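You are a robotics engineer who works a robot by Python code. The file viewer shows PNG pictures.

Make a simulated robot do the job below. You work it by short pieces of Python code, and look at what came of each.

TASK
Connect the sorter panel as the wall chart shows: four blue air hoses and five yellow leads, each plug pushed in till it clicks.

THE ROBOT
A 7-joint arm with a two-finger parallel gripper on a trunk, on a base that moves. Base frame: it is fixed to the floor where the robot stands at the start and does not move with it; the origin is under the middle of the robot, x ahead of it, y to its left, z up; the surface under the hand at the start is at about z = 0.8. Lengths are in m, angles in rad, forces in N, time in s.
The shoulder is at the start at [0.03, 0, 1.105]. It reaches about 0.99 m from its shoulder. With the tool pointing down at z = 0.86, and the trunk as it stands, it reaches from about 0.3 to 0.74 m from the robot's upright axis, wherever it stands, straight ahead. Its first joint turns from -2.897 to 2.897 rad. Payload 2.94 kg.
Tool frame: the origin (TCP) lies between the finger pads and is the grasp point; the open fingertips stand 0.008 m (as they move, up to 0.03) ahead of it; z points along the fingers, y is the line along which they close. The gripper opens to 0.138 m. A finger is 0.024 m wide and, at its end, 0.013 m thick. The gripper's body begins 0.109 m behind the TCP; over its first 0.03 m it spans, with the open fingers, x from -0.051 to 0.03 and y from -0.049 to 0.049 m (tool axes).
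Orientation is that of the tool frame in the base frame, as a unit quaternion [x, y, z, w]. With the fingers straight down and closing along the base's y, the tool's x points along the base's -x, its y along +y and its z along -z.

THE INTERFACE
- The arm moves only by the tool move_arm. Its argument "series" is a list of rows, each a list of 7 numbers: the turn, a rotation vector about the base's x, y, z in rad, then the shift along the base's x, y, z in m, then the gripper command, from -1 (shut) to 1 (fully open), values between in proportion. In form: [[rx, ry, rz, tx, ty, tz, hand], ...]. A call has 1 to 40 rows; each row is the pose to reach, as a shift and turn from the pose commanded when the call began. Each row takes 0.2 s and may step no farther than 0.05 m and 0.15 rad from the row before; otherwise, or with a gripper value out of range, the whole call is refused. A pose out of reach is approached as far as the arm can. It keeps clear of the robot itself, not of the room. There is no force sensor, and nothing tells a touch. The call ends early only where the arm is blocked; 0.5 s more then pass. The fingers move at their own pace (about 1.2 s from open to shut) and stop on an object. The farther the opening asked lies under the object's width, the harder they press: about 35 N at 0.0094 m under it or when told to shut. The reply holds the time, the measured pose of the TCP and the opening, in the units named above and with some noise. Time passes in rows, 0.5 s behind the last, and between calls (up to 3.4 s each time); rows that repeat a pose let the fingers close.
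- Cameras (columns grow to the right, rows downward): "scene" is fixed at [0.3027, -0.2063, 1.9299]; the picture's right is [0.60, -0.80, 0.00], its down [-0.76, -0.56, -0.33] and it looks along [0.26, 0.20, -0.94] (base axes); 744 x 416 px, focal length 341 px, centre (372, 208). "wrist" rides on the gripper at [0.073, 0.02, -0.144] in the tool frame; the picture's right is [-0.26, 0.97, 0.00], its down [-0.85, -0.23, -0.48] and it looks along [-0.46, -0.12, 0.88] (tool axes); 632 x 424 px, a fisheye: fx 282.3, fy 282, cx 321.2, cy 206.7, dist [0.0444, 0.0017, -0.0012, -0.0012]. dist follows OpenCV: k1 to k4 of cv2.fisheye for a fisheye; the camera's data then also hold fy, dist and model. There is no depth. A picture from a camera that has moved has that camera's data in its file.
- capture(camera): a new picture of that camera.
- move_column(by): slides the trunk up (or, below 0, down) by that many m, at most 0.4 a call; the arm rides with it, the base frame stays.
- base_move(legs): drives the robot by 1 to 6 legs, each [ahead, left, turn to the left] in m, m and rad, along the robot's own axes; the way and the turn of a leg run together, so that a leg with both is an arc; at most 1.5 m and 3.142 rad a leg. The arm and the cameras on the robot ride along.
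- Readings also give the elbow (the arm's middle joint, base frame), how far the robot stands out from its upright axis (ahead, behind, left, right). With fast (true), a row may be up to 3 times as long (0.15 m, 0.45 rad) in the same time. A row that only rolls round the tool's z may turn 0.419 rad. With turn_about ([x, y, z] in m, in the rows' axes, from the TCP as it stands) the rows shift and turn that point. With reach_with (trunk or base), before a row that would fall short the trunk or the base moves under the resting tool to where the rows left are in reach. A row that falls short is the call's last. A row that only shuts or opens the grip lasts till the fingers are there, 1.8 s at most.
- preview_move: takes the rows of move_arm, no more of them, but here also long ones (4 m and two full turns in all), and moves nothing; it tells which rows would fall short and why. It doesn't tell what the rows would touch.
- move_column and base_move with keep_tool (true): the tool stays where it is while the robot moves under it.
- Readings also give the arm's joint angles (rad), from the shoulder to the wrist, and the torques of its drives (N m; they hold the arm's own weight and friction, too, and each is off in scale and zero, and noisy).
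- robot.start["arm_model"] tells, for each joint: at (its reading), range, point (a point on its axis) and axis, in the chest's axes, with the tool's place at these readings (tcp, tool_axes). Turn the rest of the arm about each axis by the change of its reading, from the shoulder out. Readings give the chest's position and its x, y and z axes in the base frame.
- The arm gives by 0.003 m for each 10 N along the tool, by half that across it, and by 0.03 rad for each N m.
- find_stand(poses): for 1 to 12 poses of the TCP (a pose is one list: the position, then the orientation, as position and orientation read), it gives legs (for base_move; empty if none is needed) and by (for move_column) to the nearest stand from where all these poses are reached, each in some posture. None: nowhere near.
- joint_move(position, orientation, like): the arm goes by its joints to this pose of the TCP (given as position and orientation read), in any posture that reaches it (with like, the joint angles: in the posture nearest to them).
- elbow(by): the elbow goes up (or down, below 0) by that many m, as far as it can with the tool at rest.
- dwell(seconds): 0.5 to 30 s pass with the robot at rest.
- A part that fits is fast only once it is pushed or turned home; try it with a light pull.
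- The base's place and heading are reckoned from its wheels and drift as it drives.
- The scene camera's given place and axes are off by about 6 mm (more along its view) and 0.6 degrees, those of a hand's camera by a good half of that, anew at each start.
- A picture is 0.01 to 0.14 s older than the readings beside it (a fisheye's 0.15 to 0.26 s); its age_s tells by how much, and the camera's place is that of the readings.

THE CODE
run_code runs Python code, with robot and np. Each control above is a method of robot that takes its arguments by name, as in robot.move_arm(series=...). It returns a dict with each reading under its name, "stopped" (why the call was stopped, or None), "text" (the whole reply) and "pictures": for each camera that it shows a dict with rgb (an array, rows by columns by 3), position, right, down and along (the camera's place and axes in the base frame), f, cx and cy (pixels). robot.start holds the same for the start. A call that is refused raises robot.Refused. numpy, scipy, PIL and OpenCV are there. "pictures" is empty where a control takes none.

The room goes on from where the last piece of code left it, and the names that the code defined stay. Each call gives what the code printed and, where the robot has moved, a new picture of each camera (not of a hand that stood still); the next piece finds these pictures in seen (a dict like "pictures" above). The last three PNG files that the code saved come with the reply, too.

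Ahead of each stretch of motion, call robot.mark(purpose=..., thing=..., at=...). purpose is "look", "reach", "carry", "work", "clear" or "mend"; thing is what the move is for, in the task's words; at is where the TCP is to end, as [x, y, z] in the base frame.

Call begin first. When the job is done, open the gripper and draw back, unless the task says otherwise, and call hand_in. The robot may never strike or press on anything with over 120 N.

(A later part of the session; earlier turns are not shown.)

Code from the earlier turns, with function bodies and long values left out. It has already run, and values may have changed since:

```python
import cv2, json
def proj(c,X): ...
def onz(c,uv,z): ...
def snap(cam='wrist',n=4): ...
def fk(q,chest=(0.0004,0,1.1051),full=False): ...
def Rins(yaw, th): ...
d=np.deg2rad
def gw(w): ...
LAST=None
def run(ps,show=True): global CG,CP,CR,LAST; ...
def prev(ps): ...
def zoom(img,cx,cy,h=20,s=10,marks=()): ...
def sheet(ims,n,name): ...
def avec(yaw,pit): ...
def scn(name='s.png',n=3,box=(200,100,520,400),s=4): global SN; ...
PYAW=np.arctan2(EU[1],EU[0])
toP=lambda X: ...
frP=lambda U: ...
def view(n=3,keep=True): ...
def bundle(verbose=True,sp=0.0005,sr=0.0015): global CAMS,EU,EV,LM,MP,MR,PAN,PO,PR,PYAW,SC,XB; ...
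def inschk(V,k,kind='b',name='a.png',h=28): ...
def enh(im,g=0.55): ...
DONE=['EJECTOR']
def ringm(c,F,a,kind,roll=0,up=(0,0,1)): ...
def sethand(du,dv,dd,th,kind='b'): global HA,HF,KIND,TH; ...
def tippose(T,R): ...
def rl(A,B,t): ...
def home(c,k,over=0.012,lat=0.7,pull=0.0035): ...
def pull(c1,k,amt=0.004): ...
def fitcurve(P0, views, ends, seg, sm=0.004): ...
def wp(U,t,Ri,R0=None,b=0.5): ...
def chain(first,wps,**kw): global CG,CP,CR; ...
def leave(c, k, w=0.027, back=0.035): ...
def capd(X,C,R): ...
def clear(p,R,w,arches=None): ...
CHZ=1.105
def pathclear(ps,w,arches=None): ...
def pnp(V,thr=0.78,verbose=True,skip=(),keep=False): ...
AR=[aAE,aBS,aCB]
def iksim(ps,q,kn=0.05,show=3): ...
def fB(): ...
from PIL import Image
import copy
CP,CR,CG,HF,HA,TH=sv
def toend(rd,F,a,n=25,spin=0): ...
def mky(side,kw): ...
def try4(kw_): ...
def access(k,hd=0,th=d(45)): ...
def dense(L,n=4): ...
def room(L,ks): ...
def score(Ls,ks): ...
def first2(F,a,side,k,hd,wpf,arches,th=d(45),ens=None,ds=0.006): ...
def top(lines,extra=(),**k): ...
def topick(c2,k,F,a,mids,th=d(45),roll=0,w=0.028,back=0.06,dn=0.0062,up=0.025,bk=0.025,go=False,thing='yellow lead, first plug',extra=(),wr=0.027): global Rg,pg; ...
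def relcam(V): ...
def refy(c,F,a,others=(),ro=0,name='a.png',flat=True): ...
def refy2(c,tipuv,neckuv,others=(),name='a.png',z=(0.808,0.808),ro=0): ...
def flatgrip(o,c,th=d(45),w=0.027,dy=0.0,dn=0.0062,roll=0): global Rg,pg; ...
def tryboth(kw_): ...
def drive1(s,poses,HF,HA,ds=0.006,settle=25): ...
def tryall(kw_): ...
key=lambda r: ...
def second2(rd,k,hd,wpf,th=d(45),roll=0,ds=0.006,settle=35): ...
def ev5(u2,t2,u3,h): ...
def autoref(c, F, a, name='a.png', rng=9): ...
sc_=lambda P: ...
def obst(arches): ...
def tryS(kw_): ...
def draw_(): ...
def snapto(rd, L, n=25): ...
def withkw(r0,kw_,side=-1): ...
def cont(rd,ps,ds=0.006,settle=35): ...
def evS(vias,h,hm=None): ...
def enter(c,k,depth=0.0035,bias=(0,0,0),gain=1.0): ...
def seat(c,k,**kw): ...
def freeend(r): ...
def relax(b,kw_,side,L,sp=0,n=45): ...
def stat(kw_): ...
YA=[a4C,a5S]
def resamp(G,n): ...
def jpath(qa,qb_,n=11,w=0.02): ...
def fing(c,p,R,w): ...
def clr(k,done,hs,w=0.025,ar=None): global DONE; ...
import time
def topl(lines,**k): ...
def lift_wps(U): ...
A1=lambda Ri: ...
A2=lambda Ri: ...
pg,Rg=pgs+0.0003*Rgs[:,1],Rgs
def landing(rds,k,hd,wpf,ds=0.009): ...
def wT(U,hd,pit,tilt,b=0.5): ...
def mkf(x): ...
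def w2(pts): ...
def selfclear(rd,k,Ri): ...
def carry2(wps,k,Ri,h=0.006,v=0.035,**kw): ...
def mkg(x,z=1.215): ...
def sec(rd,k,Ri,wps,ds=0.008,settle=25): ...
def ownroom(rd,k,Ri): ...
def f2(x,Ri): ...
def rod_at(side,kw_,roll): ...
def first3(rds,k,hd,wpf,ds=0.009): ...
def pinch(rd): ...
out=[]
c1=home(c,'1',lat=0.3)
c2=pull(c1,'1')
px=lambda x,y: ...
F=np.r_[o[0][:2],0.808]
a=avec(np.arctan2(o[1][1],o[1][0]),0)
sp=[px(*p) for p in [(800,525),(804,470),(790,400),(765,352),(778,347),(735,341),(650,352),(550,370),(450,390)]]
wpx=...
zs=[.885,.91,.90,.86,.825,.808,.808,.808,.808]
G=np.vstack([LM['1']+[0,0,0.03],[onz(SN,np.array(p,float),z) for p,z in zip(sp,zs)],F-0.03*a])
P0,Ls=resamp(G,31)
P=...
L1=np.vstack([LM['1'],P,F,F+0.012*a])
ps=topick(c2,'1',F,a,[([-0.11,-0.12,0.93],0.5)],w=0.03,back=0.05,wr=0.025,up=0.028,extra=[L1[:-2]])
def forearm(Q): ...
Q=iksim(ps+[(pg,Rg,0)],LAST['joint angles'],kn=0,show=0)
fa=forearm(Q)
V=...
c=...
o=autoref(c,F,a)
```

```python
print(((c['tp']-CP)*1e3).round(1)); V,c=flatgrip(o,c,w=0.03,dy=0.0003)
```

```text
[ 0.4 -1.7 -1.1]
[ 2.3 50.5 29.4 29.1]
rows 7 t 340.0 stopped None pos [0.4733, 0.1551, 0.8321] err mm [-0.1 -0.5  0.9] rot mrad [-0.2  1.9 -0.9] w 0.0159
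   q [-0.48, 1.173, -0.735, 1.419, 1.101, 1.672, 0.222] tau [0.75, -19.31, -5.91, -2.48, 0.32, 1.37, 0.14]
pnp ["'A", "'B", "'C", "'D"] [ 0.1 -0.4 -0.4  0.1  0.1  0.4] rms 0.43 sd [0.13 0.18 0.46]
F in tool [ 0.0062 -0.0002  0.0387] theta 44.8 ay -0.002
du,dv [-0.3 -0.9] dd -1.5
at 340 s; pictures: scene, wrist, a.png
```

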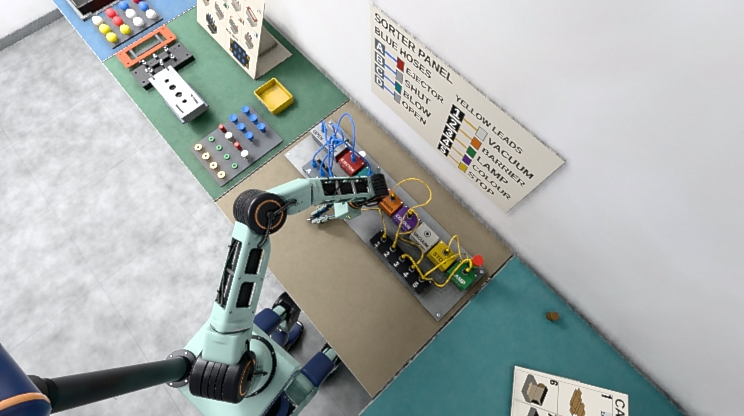

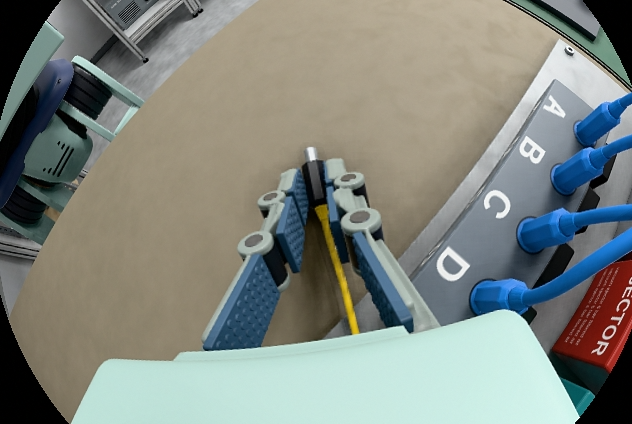

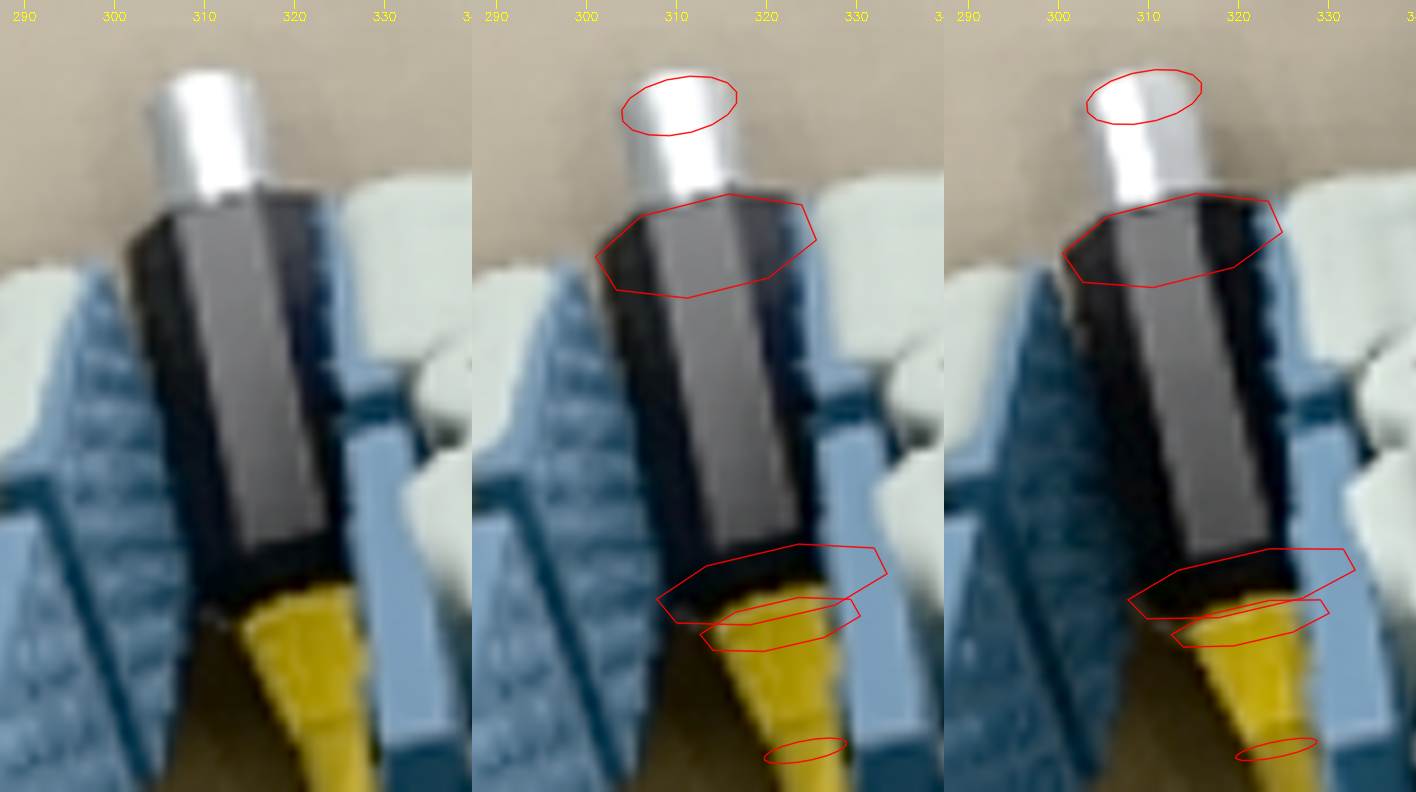

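```python
sethand(-0.4,-1.6,-0.0011,d(45),'y'); Fh=CP+CR@HF; ah=CR@HA; U=toP(Fh+0.0125*ah)
Tn,_=resamp(np.vstack([P[:-1],Fh-0.03*ah]),21); Lt=np.vstack([LM['1'],Tn,Fh,Fh+0.012*ah]); RR=[]
for rd in out[:4]:
    rd=copy.deepcopy(rd); rd.gc=None; rd.caps,rd.capr=obst(YA); snapto(rd,Lt,n=40)
    for _ in range(30): rd.step(rd.p0,rd.R0,it=3)
    RR.append(rd); print('dev %.1f'%(1e3*np.sqrt(((rd.line()-Lt)**2).sum(1).mean())),end=' ')
def f3(x,Ri): return [wp(U+[-0.005,-0.01,0.06],0.1,Ri),wp([x[0],x[1],x[2]],x[3],Ri),wp([x[4],x[5],x[6]],1,Ri)]
CAND=[np.array(x) for x in ([-0.07,-0.15,0.98,0.6,0.09,-0.315,0.975,15],[-0.07,-0.15,0.98,0.6,0.11,-0.33,1.0,15],[-0.09,-0.2,0.97,0.7,0.05,-0.335,0.975,15],[-0.05,-0.13,1.02,0.6,0.11,-0.32,1.02,15],[-0.07,-0.15,0.98,0.6,0.12,-0.35,0.98,10],[-0.07,-0.15,0.98,0.6,0.09,-0.32,0.975,22])]
ims=[]; t0=time.time(); OUT=[]
for x in CAND:
    Ri=Rins(PYAW+d(x[7]),TH); o_=[sec(rd,'VACUUM',Ri,f3(x,Ri),ds=0.005) for rd in RR]; OUT.append(o_); ps=carry2(f3(x,Ri),'VACUUM',Ri); pathclear(ps[2:],0.016); pseat=tippose(LM['VACUUM']+[0,0,-0.0125],Ri)
    print(np.round([ownroom(r,'VACUUM',Ri) for r in o_],3),[float(clear(pseat,Ri,0.025,[r.held[:-5]])[3]) for r in o_],round(time.time()-t0))
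    ims.append(topl([r.line() for r in o_],u=(-0.1,0.22),v=(-0.44,-0.08),s=900)[:290,:640])
sheet(ims,3,'a.png')
```

```text
HF [0.0066 0.     0.0392] tip [0.0154 0.     0.0481]
dev 12.1 dev 13.0 dev 11.5 dev 14.8 min clear [finger-box, body-box, plugs, cables] [ 22.4 113.2  41.6   7.4] at [19 19 19 19] of 20 max reach 0.551
[0.073 0.084 0.073 0.074] [48.1, 64.5, 59.0, 47.8] 13
min clear [finger-box, body-box, plugs, cables] [ 22.4 113.2  41.6   7.4] at [20 20 20 20] of 21 max reach 0.552
[0.054 0.084 0.078 0.039] [35.0, 64.0, 55.8, 14.3] 27
min clear [finger-box, body-box, plugs, cables] [ 22.4 113.2  41.6   7.4] at [20 20 20 20] of 21 max reach 0.55
[0.072 0.086 0.076 0.057] [44.4, 64.0, 51.7, -2.3] 39
min clear [finger-box, body-box, plugs, cables] [ 22.4 113.2  41.6   7.4] at [21 21 21 21] of 22 max reach 0.554
[0.015 0.048 0.074 0.082] [-2.6, -1.9, 36.9, -2.8] 56
min clear [finger-box, body-box, plugs, cables] [ 22.4 113.7  44.7   4.8] at [20 20 20 20] of 21 max reach 0.551
[0.054 0.084 0.075 0.065] [40.1, 60.6, 49.7, 39.1] 72
min clear [finger-box, body-box, plugs, cables] [ 22.4 112.   37.5  10.6] at [20 20 20 20] of 21 max reach 0.553
[0.078 0.085 0.08  0.076] [56.0, 66.1, 59.9, 51.9] 87
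at 340 s; pictures: a.png
```

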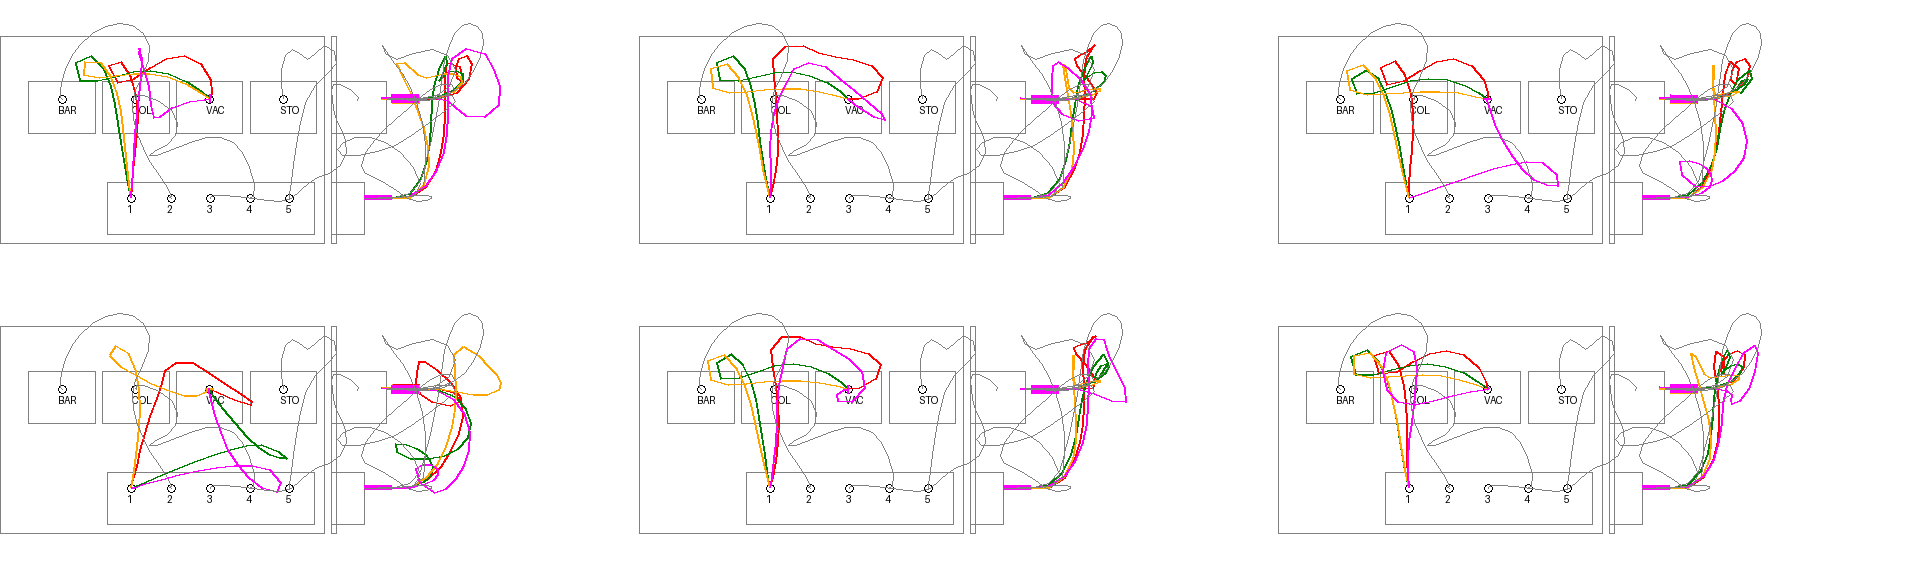

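```python
x=CAND[5]; k='VACUUM'; Ri=Rins(PYAW+d(x[7]),TH); ps=carry2(f3(x,Ri),k,Ri,v=0.034); Q=iksim(ps,LAST['joint angles'],kn=0,show=4); print(len(ps),prev(ps),forearm(Q).min())
XA=np.vstack([dense(a_) for a_ in AR]); dp=np.array([capd(XA,np.array([[p+R@(HF+0.0125*HA),p+R@(HF-0.04*HA)]]),np.array([0.011])).min() for p,R,_ in ps]); print((dp*1e3).round())
cl=np.array([clear(p,R,0.016) for p,R,_ in ps[1:]]); print(cl.min(0),clear(tippose(LM[k]+[0,0,-0.0125],Ri),Ri,0.025))
assert Q[:,7].max()<1 and dp.min()>0.005 and cl.min()>4
robot.mark(purpose='carry',thing='yellow lead plug to socket VACUUM',at=ps[-1][0].tolist())
run(ps); V=view(); c=inschk(V,k,'y'); scn(box=(340,160,500,310),s=8,n=2)
```

```text
[[-0.5   1.14 -0.75  1.44  1.09  1.66  0.21  0.  ]
 [-0.68  0.84 -0.94  1.69  0.93  1.47 -0.02  0.  ]
 [-0.85  0.54 -1.15  1.9   0.8   1.12 -0.35  0.  ]
 [-0.65  0.36 -1.09  2.04  0.96  0.75 -1.    0.  ]
 [-0.13  0.56 -0.8   1.99  1.65  0.82 -1.98  0.  ]
 [-0.07  0.72 -0.72  1.98  1.86  0.85 -2.15  0.  ]]
[-0.07  0.74 -0.71  1.98  1.88  0.86 -2.17  0.  ]
23 every row is in reach 61.0
[ 94.  94.  95.  94.  99. 111. 127. 141. 151. 136. 114.  89.  70.  61.  52.  42.  37.  32.  32.  32.  32.  32.  32.]
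[22.4 83.6 37.5 10.6] [ 4.2 94.1 31.3  4.1]
rows 23 t 344.9 stopped None pos [0.6095, -0.1775, 0.9118] err mm [ 0.1 -0.6  0.6] rot mrad [ 5.4 -0.1  3.5] w 0.0159
   q [-0.054, 0.731, -0.696, 1.983, 1.873, 0.852, -2.166] tau [0.91, -15.91, -5.09, -3.84, 0.91, 0.91, 0.13]
pnp ["'BARRIER", "'COLOUR", "'VACUUM", "'STOP", "'LAMP"] [-1.4 -0.7  2.8 -0.6  0.3  0.6] rms 0.46 sd [0.18 0.14 0.1 ]
tip-socket mm [-1.2 -0.6  7.9] axis [ 0.003  0.005 -1.   ] tcp-cmd [-1.3 -0.9  1.3]
at 345 s; pictures: scene, wrist, a.png, s.png
```

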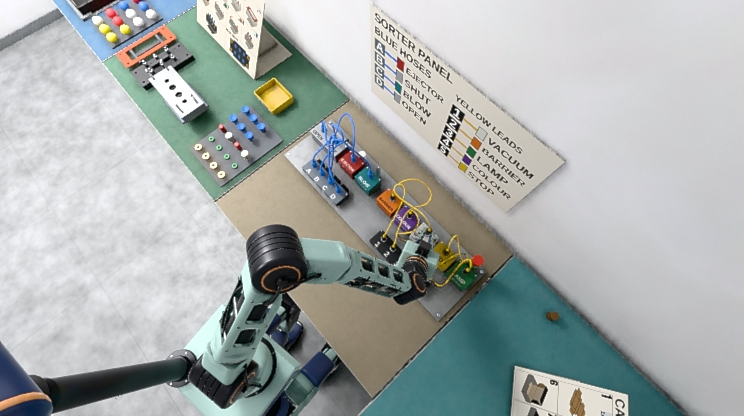

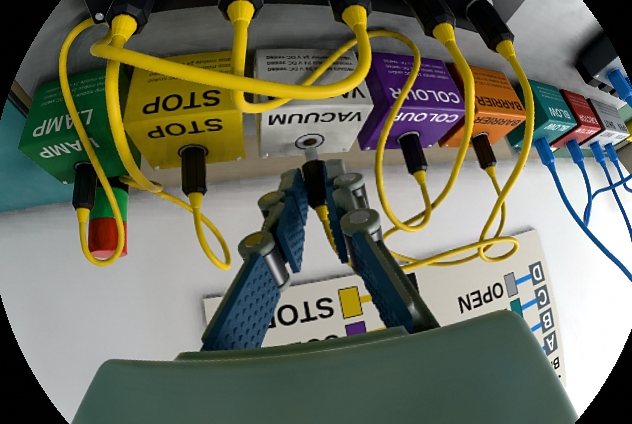

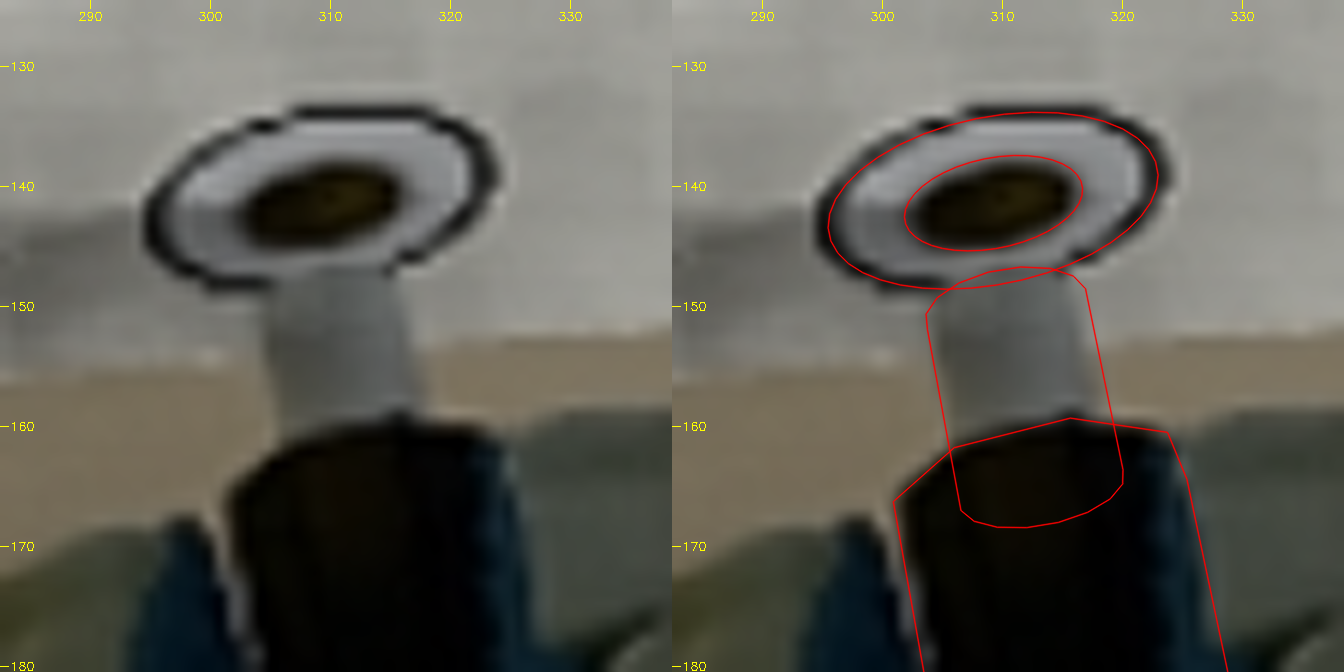

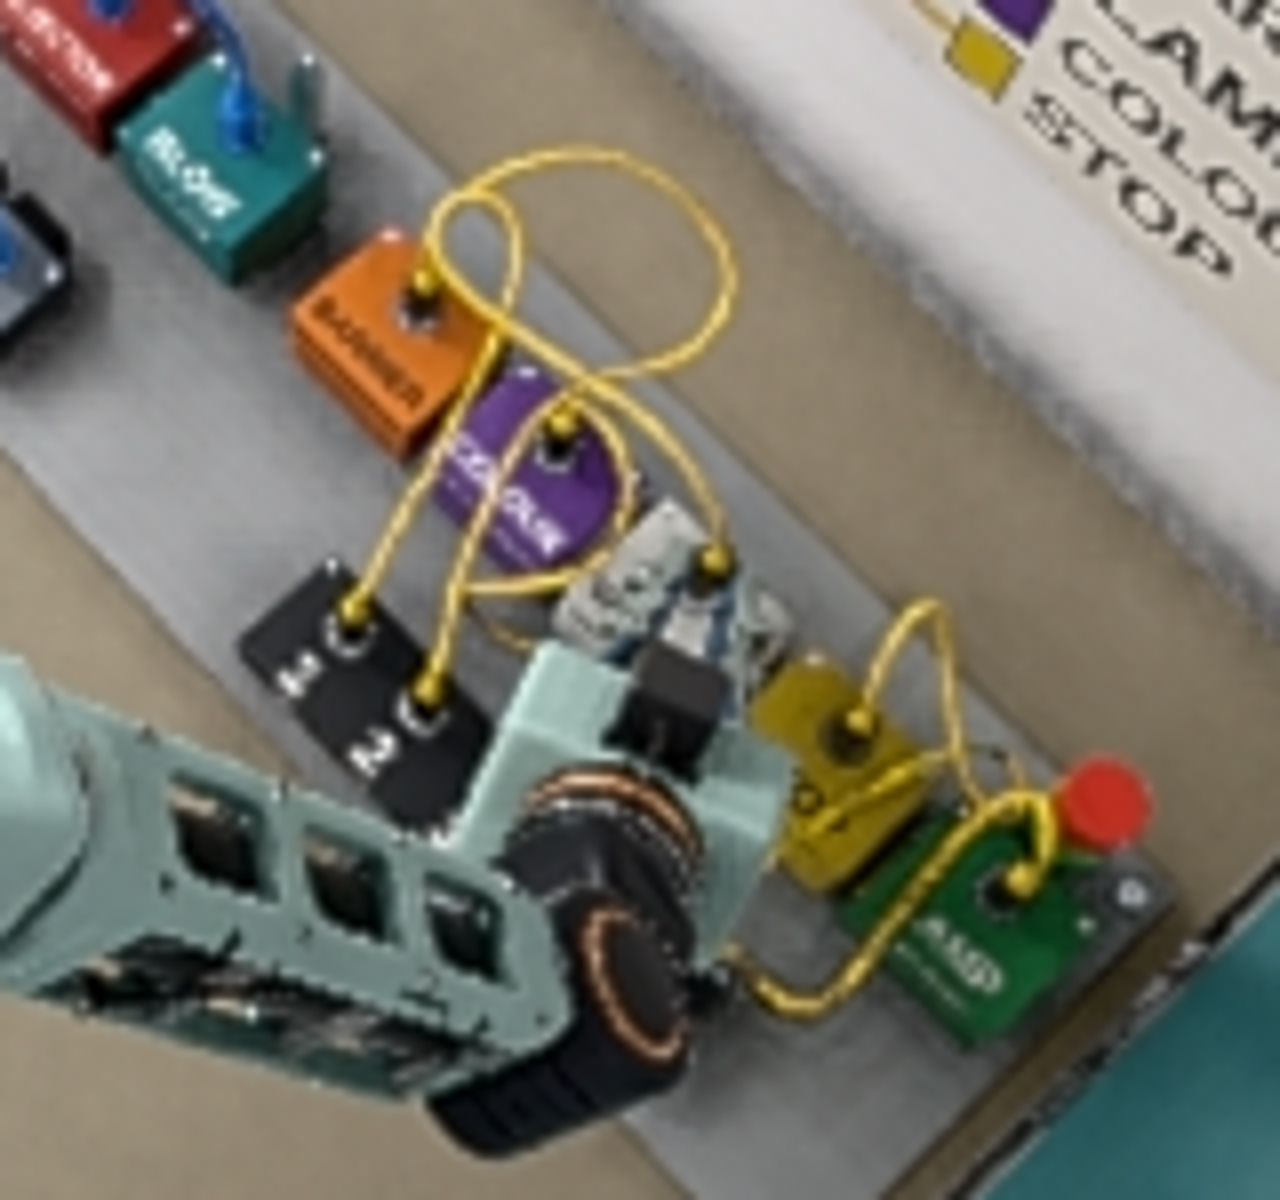

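```python
c2,ok=seat(c,'VACUUM',gain=0.75); print(ok)
```

```text
off [-1.2 -0.6  7.4]
rows 4 t 346.0 stopped None pos [0.6096, -0.1764, 0.9021] err mm [-0.7  0.1  1.8] rot mrad [ 5.8 -4.5  3.5] w 0.0159
   q [-0.061, 0.759, -0.707, 1.981, 1.906, 0.873, -2.187] tau [1.54, -13.19, -4.63, -2.92, 0.57, 0.36, 0.11]
pnp ["'BARRIER", "'COLOUR", "'VACUUM", "'STOP", "'LAMP"] [-1.3 -0.4  1.2 -0.4  0.2  1.9] rms 0.15 sd [0.16 0.11 0.09]
tip-socket mm [-0.7  0.2 -2. ] axis [ 0.005  0.005 -1.   ] tcp-cmd [-1.8 -0.6  2.2]
rows 5 t 347.2 stopped None pos [0.6093, -0.1764, 0.8942] err mm [-1.5  0.2 13.7] rot mrad [  9.8 -25.8   4.2] w 0.0159
   q [-0.044, 0.792, -0.691, 1.983, 1.962, 0.897, -2.239] tau [0.93, -3.58, -1.83, 1.11, -0.99, -2.19, 0.2]
pressed: face-socket mm [-0.4  0.   1.2] tcp-cmd [-2.7 -0.6 12.7]
rows 3 t 348.0 stopped None pos [0.6106, -0.1769, 0.8938] err mm [-0.2 -0.3 -3.4] rot mrad [5.9 2.6 1.5] w 0.0159
   q [-0.054, 0.775, -0.696, 1.976, 1.913, 0.869, -2.192] tau [0.61, -18.63, -6.04, -5.32, 1.41, 1.14, 0.19]
pulled: face-socket mm [-0.2  0.1  0.7] tcp-cmd [-1.4 -0.6 -3.8]
True
at 348 s; pictures: scene, wrist, e.png, a.png
```

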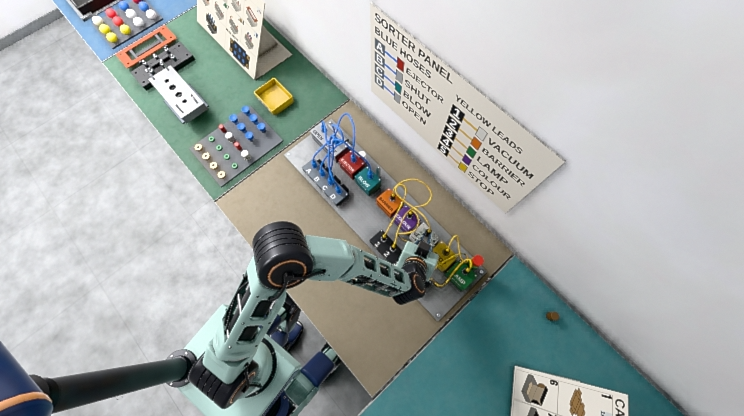

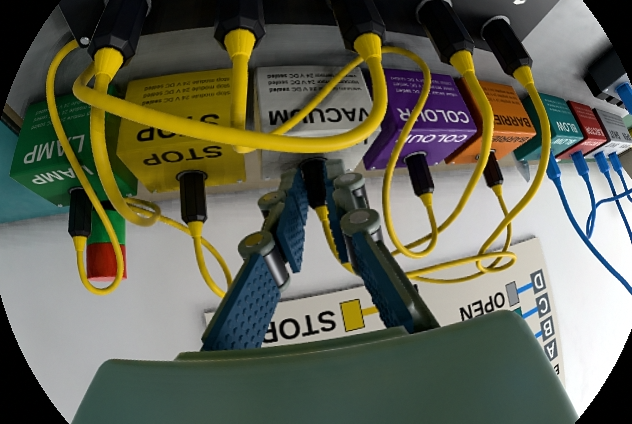

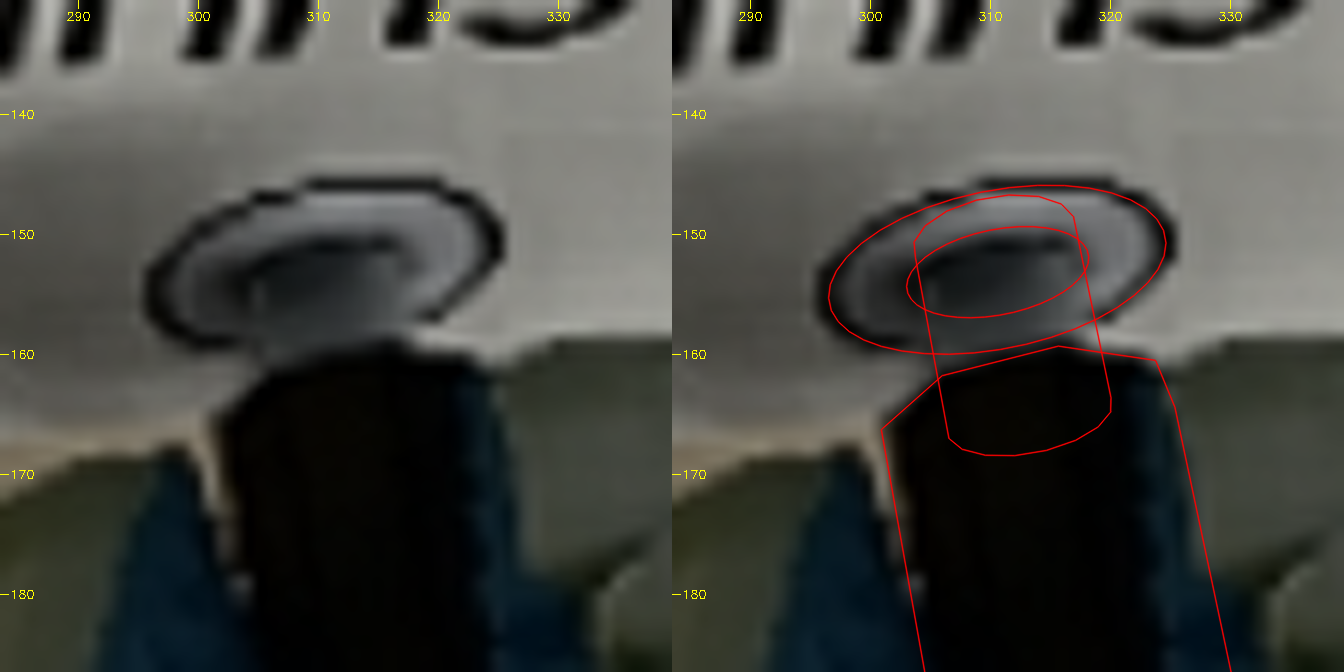

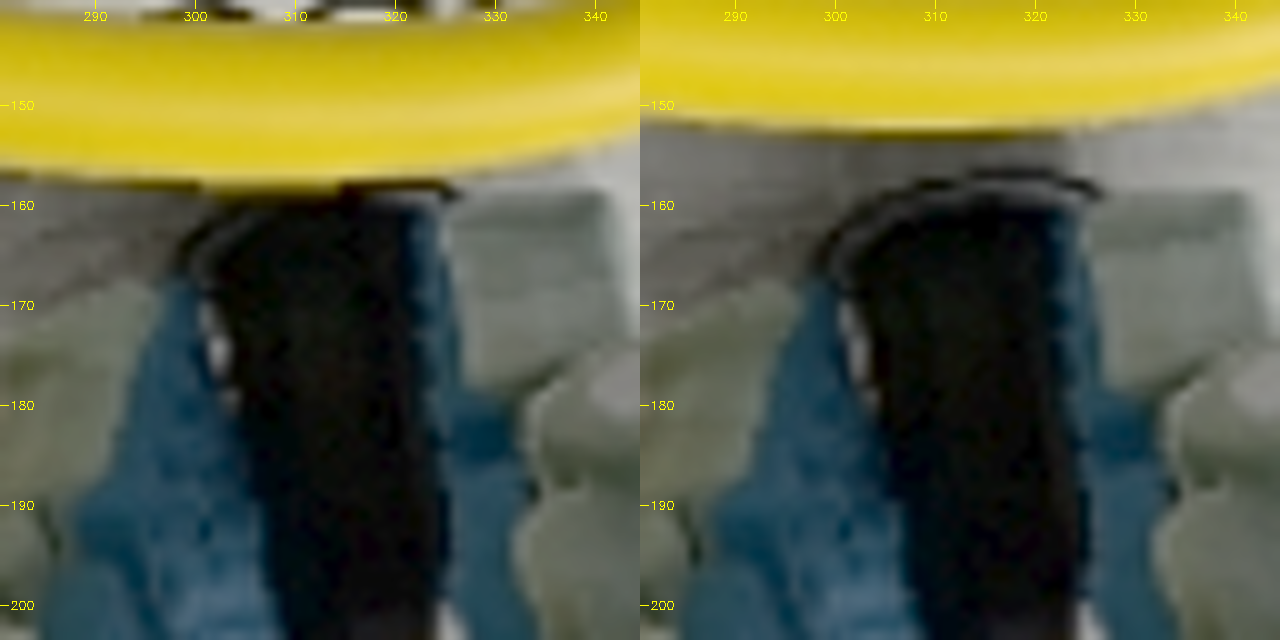

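```python
DONE.append('VACUUM'); p0=CP+[0,0,(c2['tp']-CP)[2]]; R0=CR.copy()
Rf=Rins(PYAW+d(10),d(22)); pf=frP([-0.12,-0.25,1.06])
w_=[(p0-0.085*R0[:,2]+[0,0,0.004],R0,gw(0.025),0.4),(frP([-0.02,-0.32,1.02]),rl(R0,Rf,0.45),gw(0.06)),(pf,Rf,1.0)]
ps=chain([(p0,R0,gw(0.025))],w_,v=0.04,w=0.12); print(len(ps),prev(ps)); Q=iksim(ps,LAST['joint angles'],kn=0,show=3)
cl=np.array([clear(p,R,min(0.138,max(0.025,(g+1)/2*0.138))) for p,R,g in ps]); print(cl[:,3],cl.min(0)); assert cl.min()>3 and Q[:,7].max()<1
leave(c2,'VACUUM',w=0.025); robot.mark(purpose='clear',thing='hand clear of the finished panel',at=pf.tolist()); run(ps); V=view()
scn(box=(280,100,510,330),s=7,n=4); cw=snap('wrist',2); Image.fromarray(cv2.resize(np.ascontiguousarray(cw['rgb'][::-1,::-1]),None,fx=3,fy=3,interpolation=cv2.INTER_CUBIC)).save('a.png')
```

```text
11 every row is in reach
[[-0.06  0.76 -0.7   2.    1.91  0.87 -2.21  0.  ]
 [-0.12  0.52 -0.82  2.14  1.68  0.83 -2.1   0.  ]
 [-0.66  0.1  -1.14  2.23  0.78  0.52 -1.14  0.  ]
 [-0.63 -0.21 -0.78  2.28 -0.15  0.63 -0.07  0.  ]]
[-0.62 -0.23 -0.75  2.28 -0.17  0.65 -0.02  0.  ]
[  5.3  13.7  30.5  40.1  52.   71.9  94.4 119.4 138.9 151.8 157.2] [ 11.6 102.5   3.8   5.3]
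rows 11 t 351.7 stopped None pos [0.4178, -0.0687, 1.0591] err mm [ 0.2 -0.7 -0.9] rot mrad [-2.  -2.6  0.6] w 0.1379
   q [-0.62, -0.229, -0.75, 2.279, -0.176, 0.653, -0.016] tau [0.39, -2.12, 0.22, -6.51, 0.09, -0.42, 0.12]
at 352 s; pictures: scene, wrist, s.png, a.png
```

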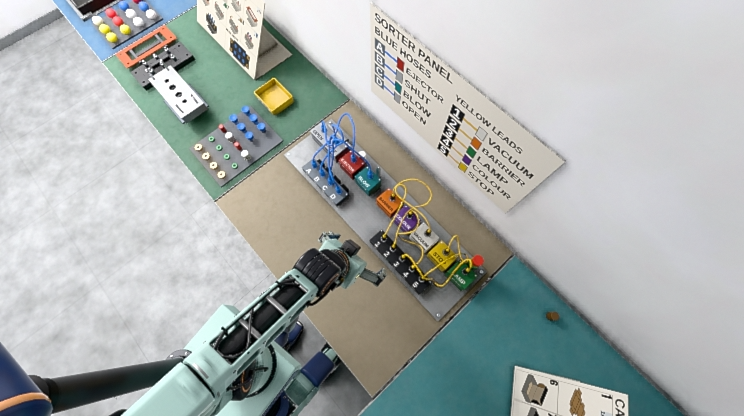

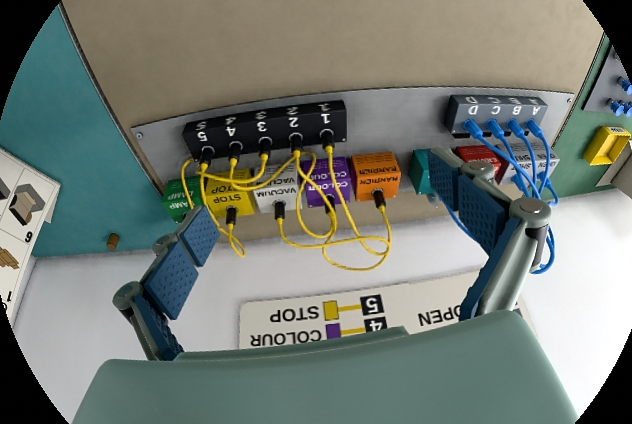

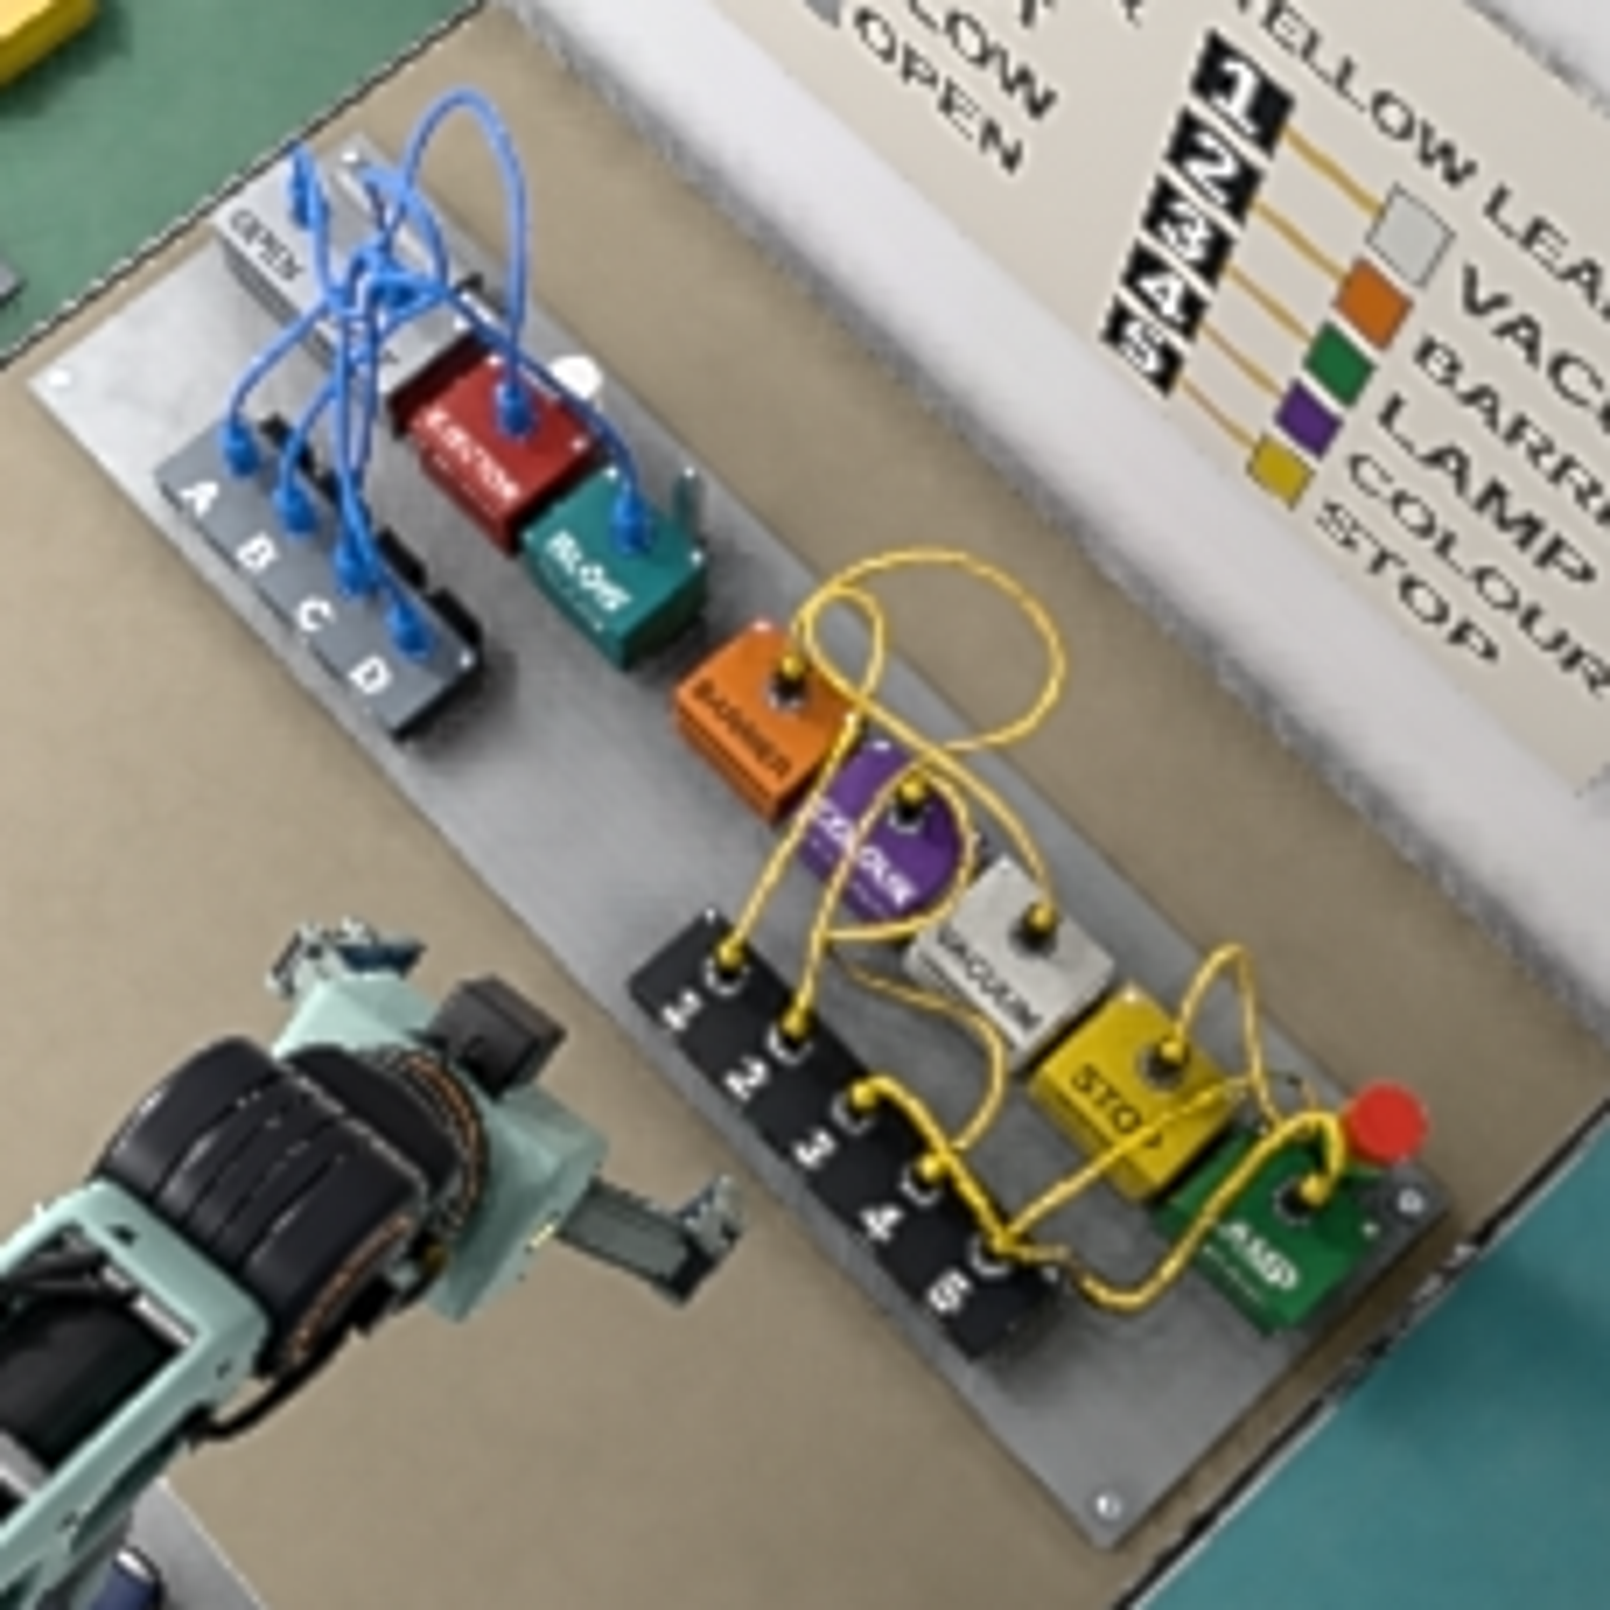

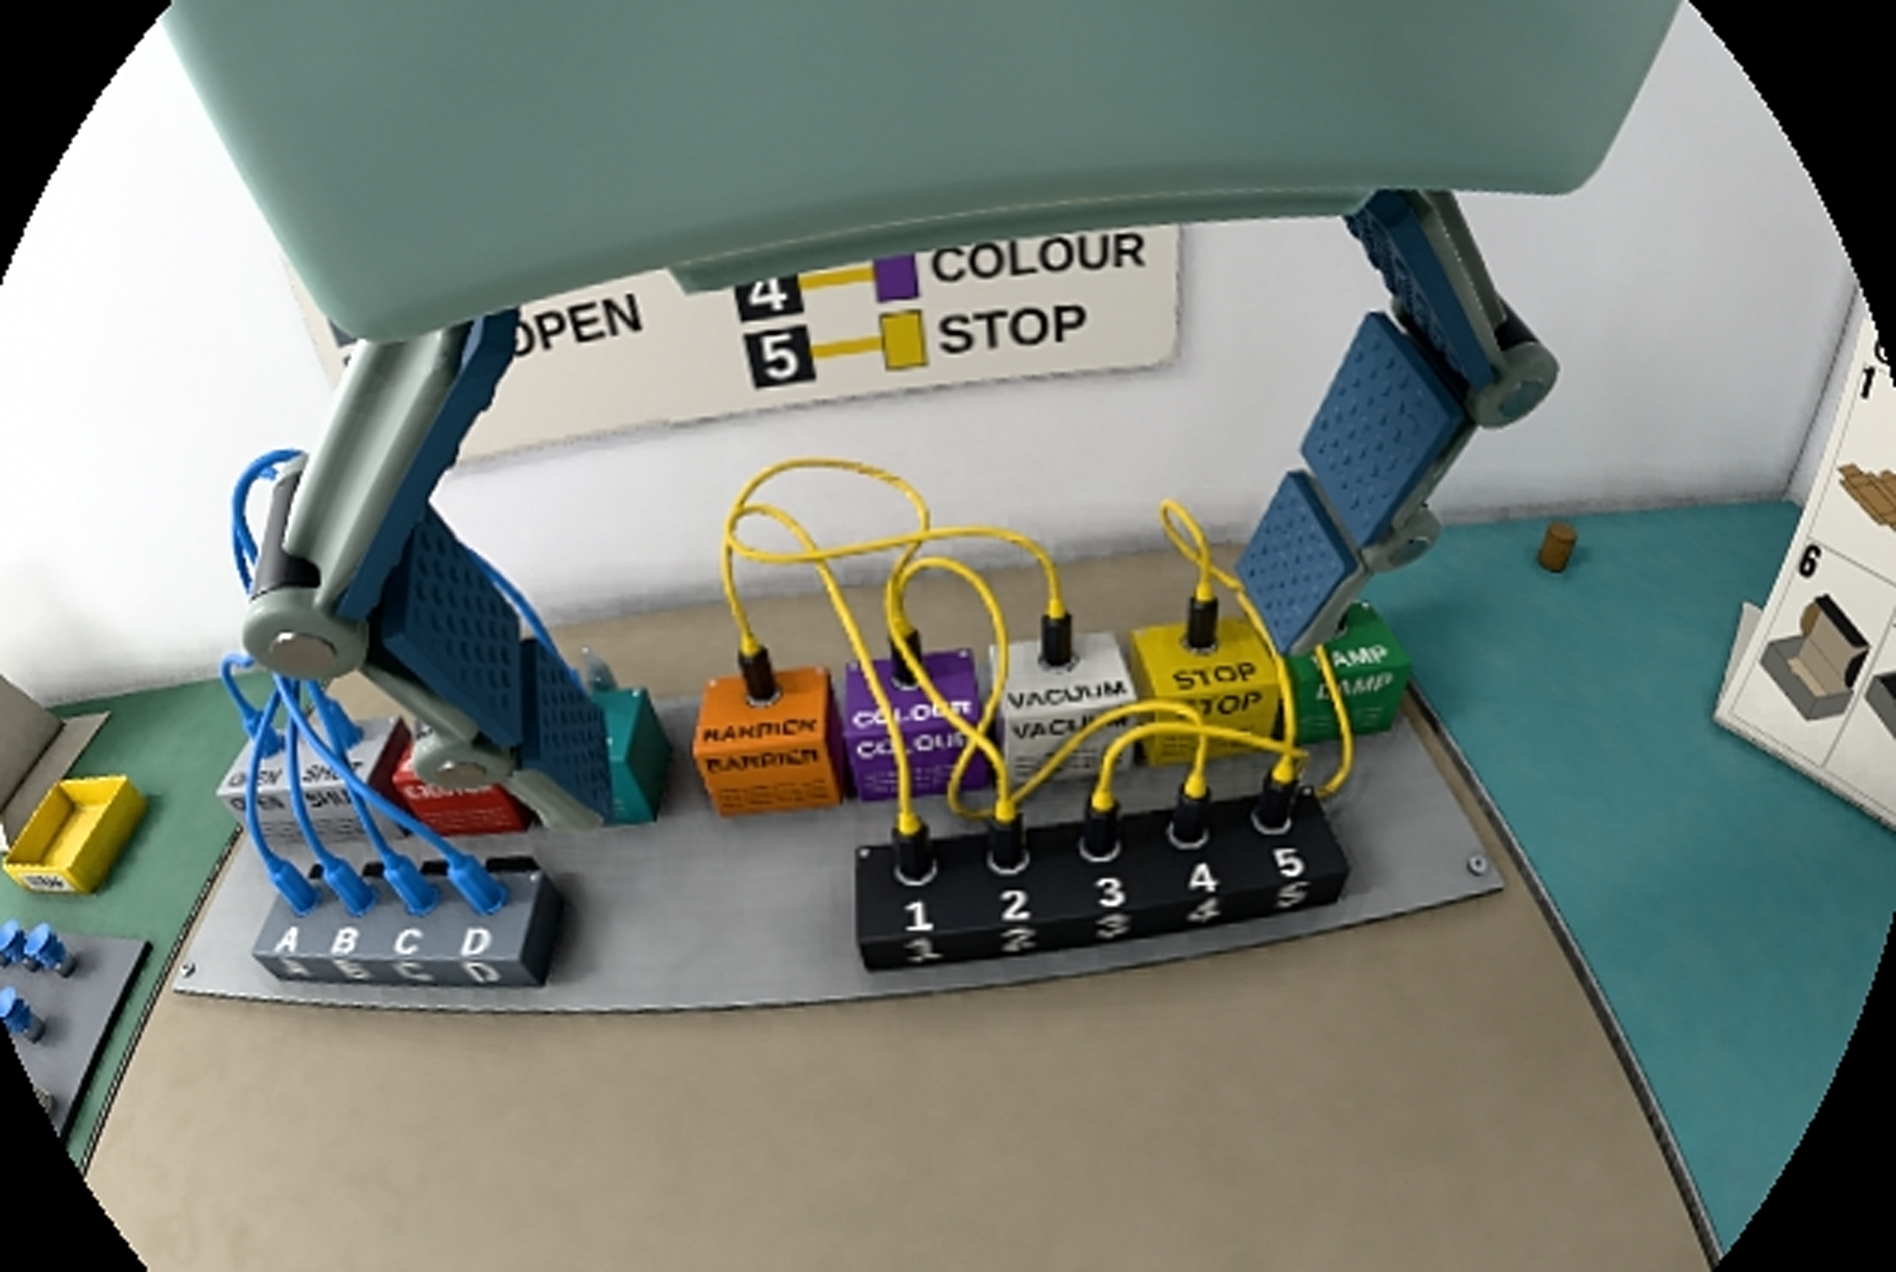

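```python
c=pnp(V); c['rgb']=cw['rgb']; ims=[]
for k in ['A','B','C','D','OPEN','SHUT','1','2','3','4','5','BARRIER','COLOUR','VACUUM','STOP']:
    kind='b' if k in('A','B','C','D','OPEN','SHUT') else 'y'; Fk=LM[k]+[0,0,0.0006]; m=ringm(c,Fk,np.array([0,0,-1.]),kind,0,(1,0,0))[1:]
    z=zoom(enh(c['rgb'],0.7),*proj(c,Fk+[0,0,0.016]),h=20,s=8,marks=m)[::-1,::-1].copy(); cv2.putText(z,k,(5,25),0,0.8,(255,0,255),2); ims.append(z)
sheet(ims,5,'a.png')
s0=robot.start['pictures']['scene']['rgb']; Image.fromarray(cv2.resize(np.vstack([s0,SN['rgb']]),None,fx=2,fy=2,interpolation=cv2.INTER_CUBIC)).save('b.png')
```

```text
no sockets seen
at 352 s; pictures: a.png, b.png
```

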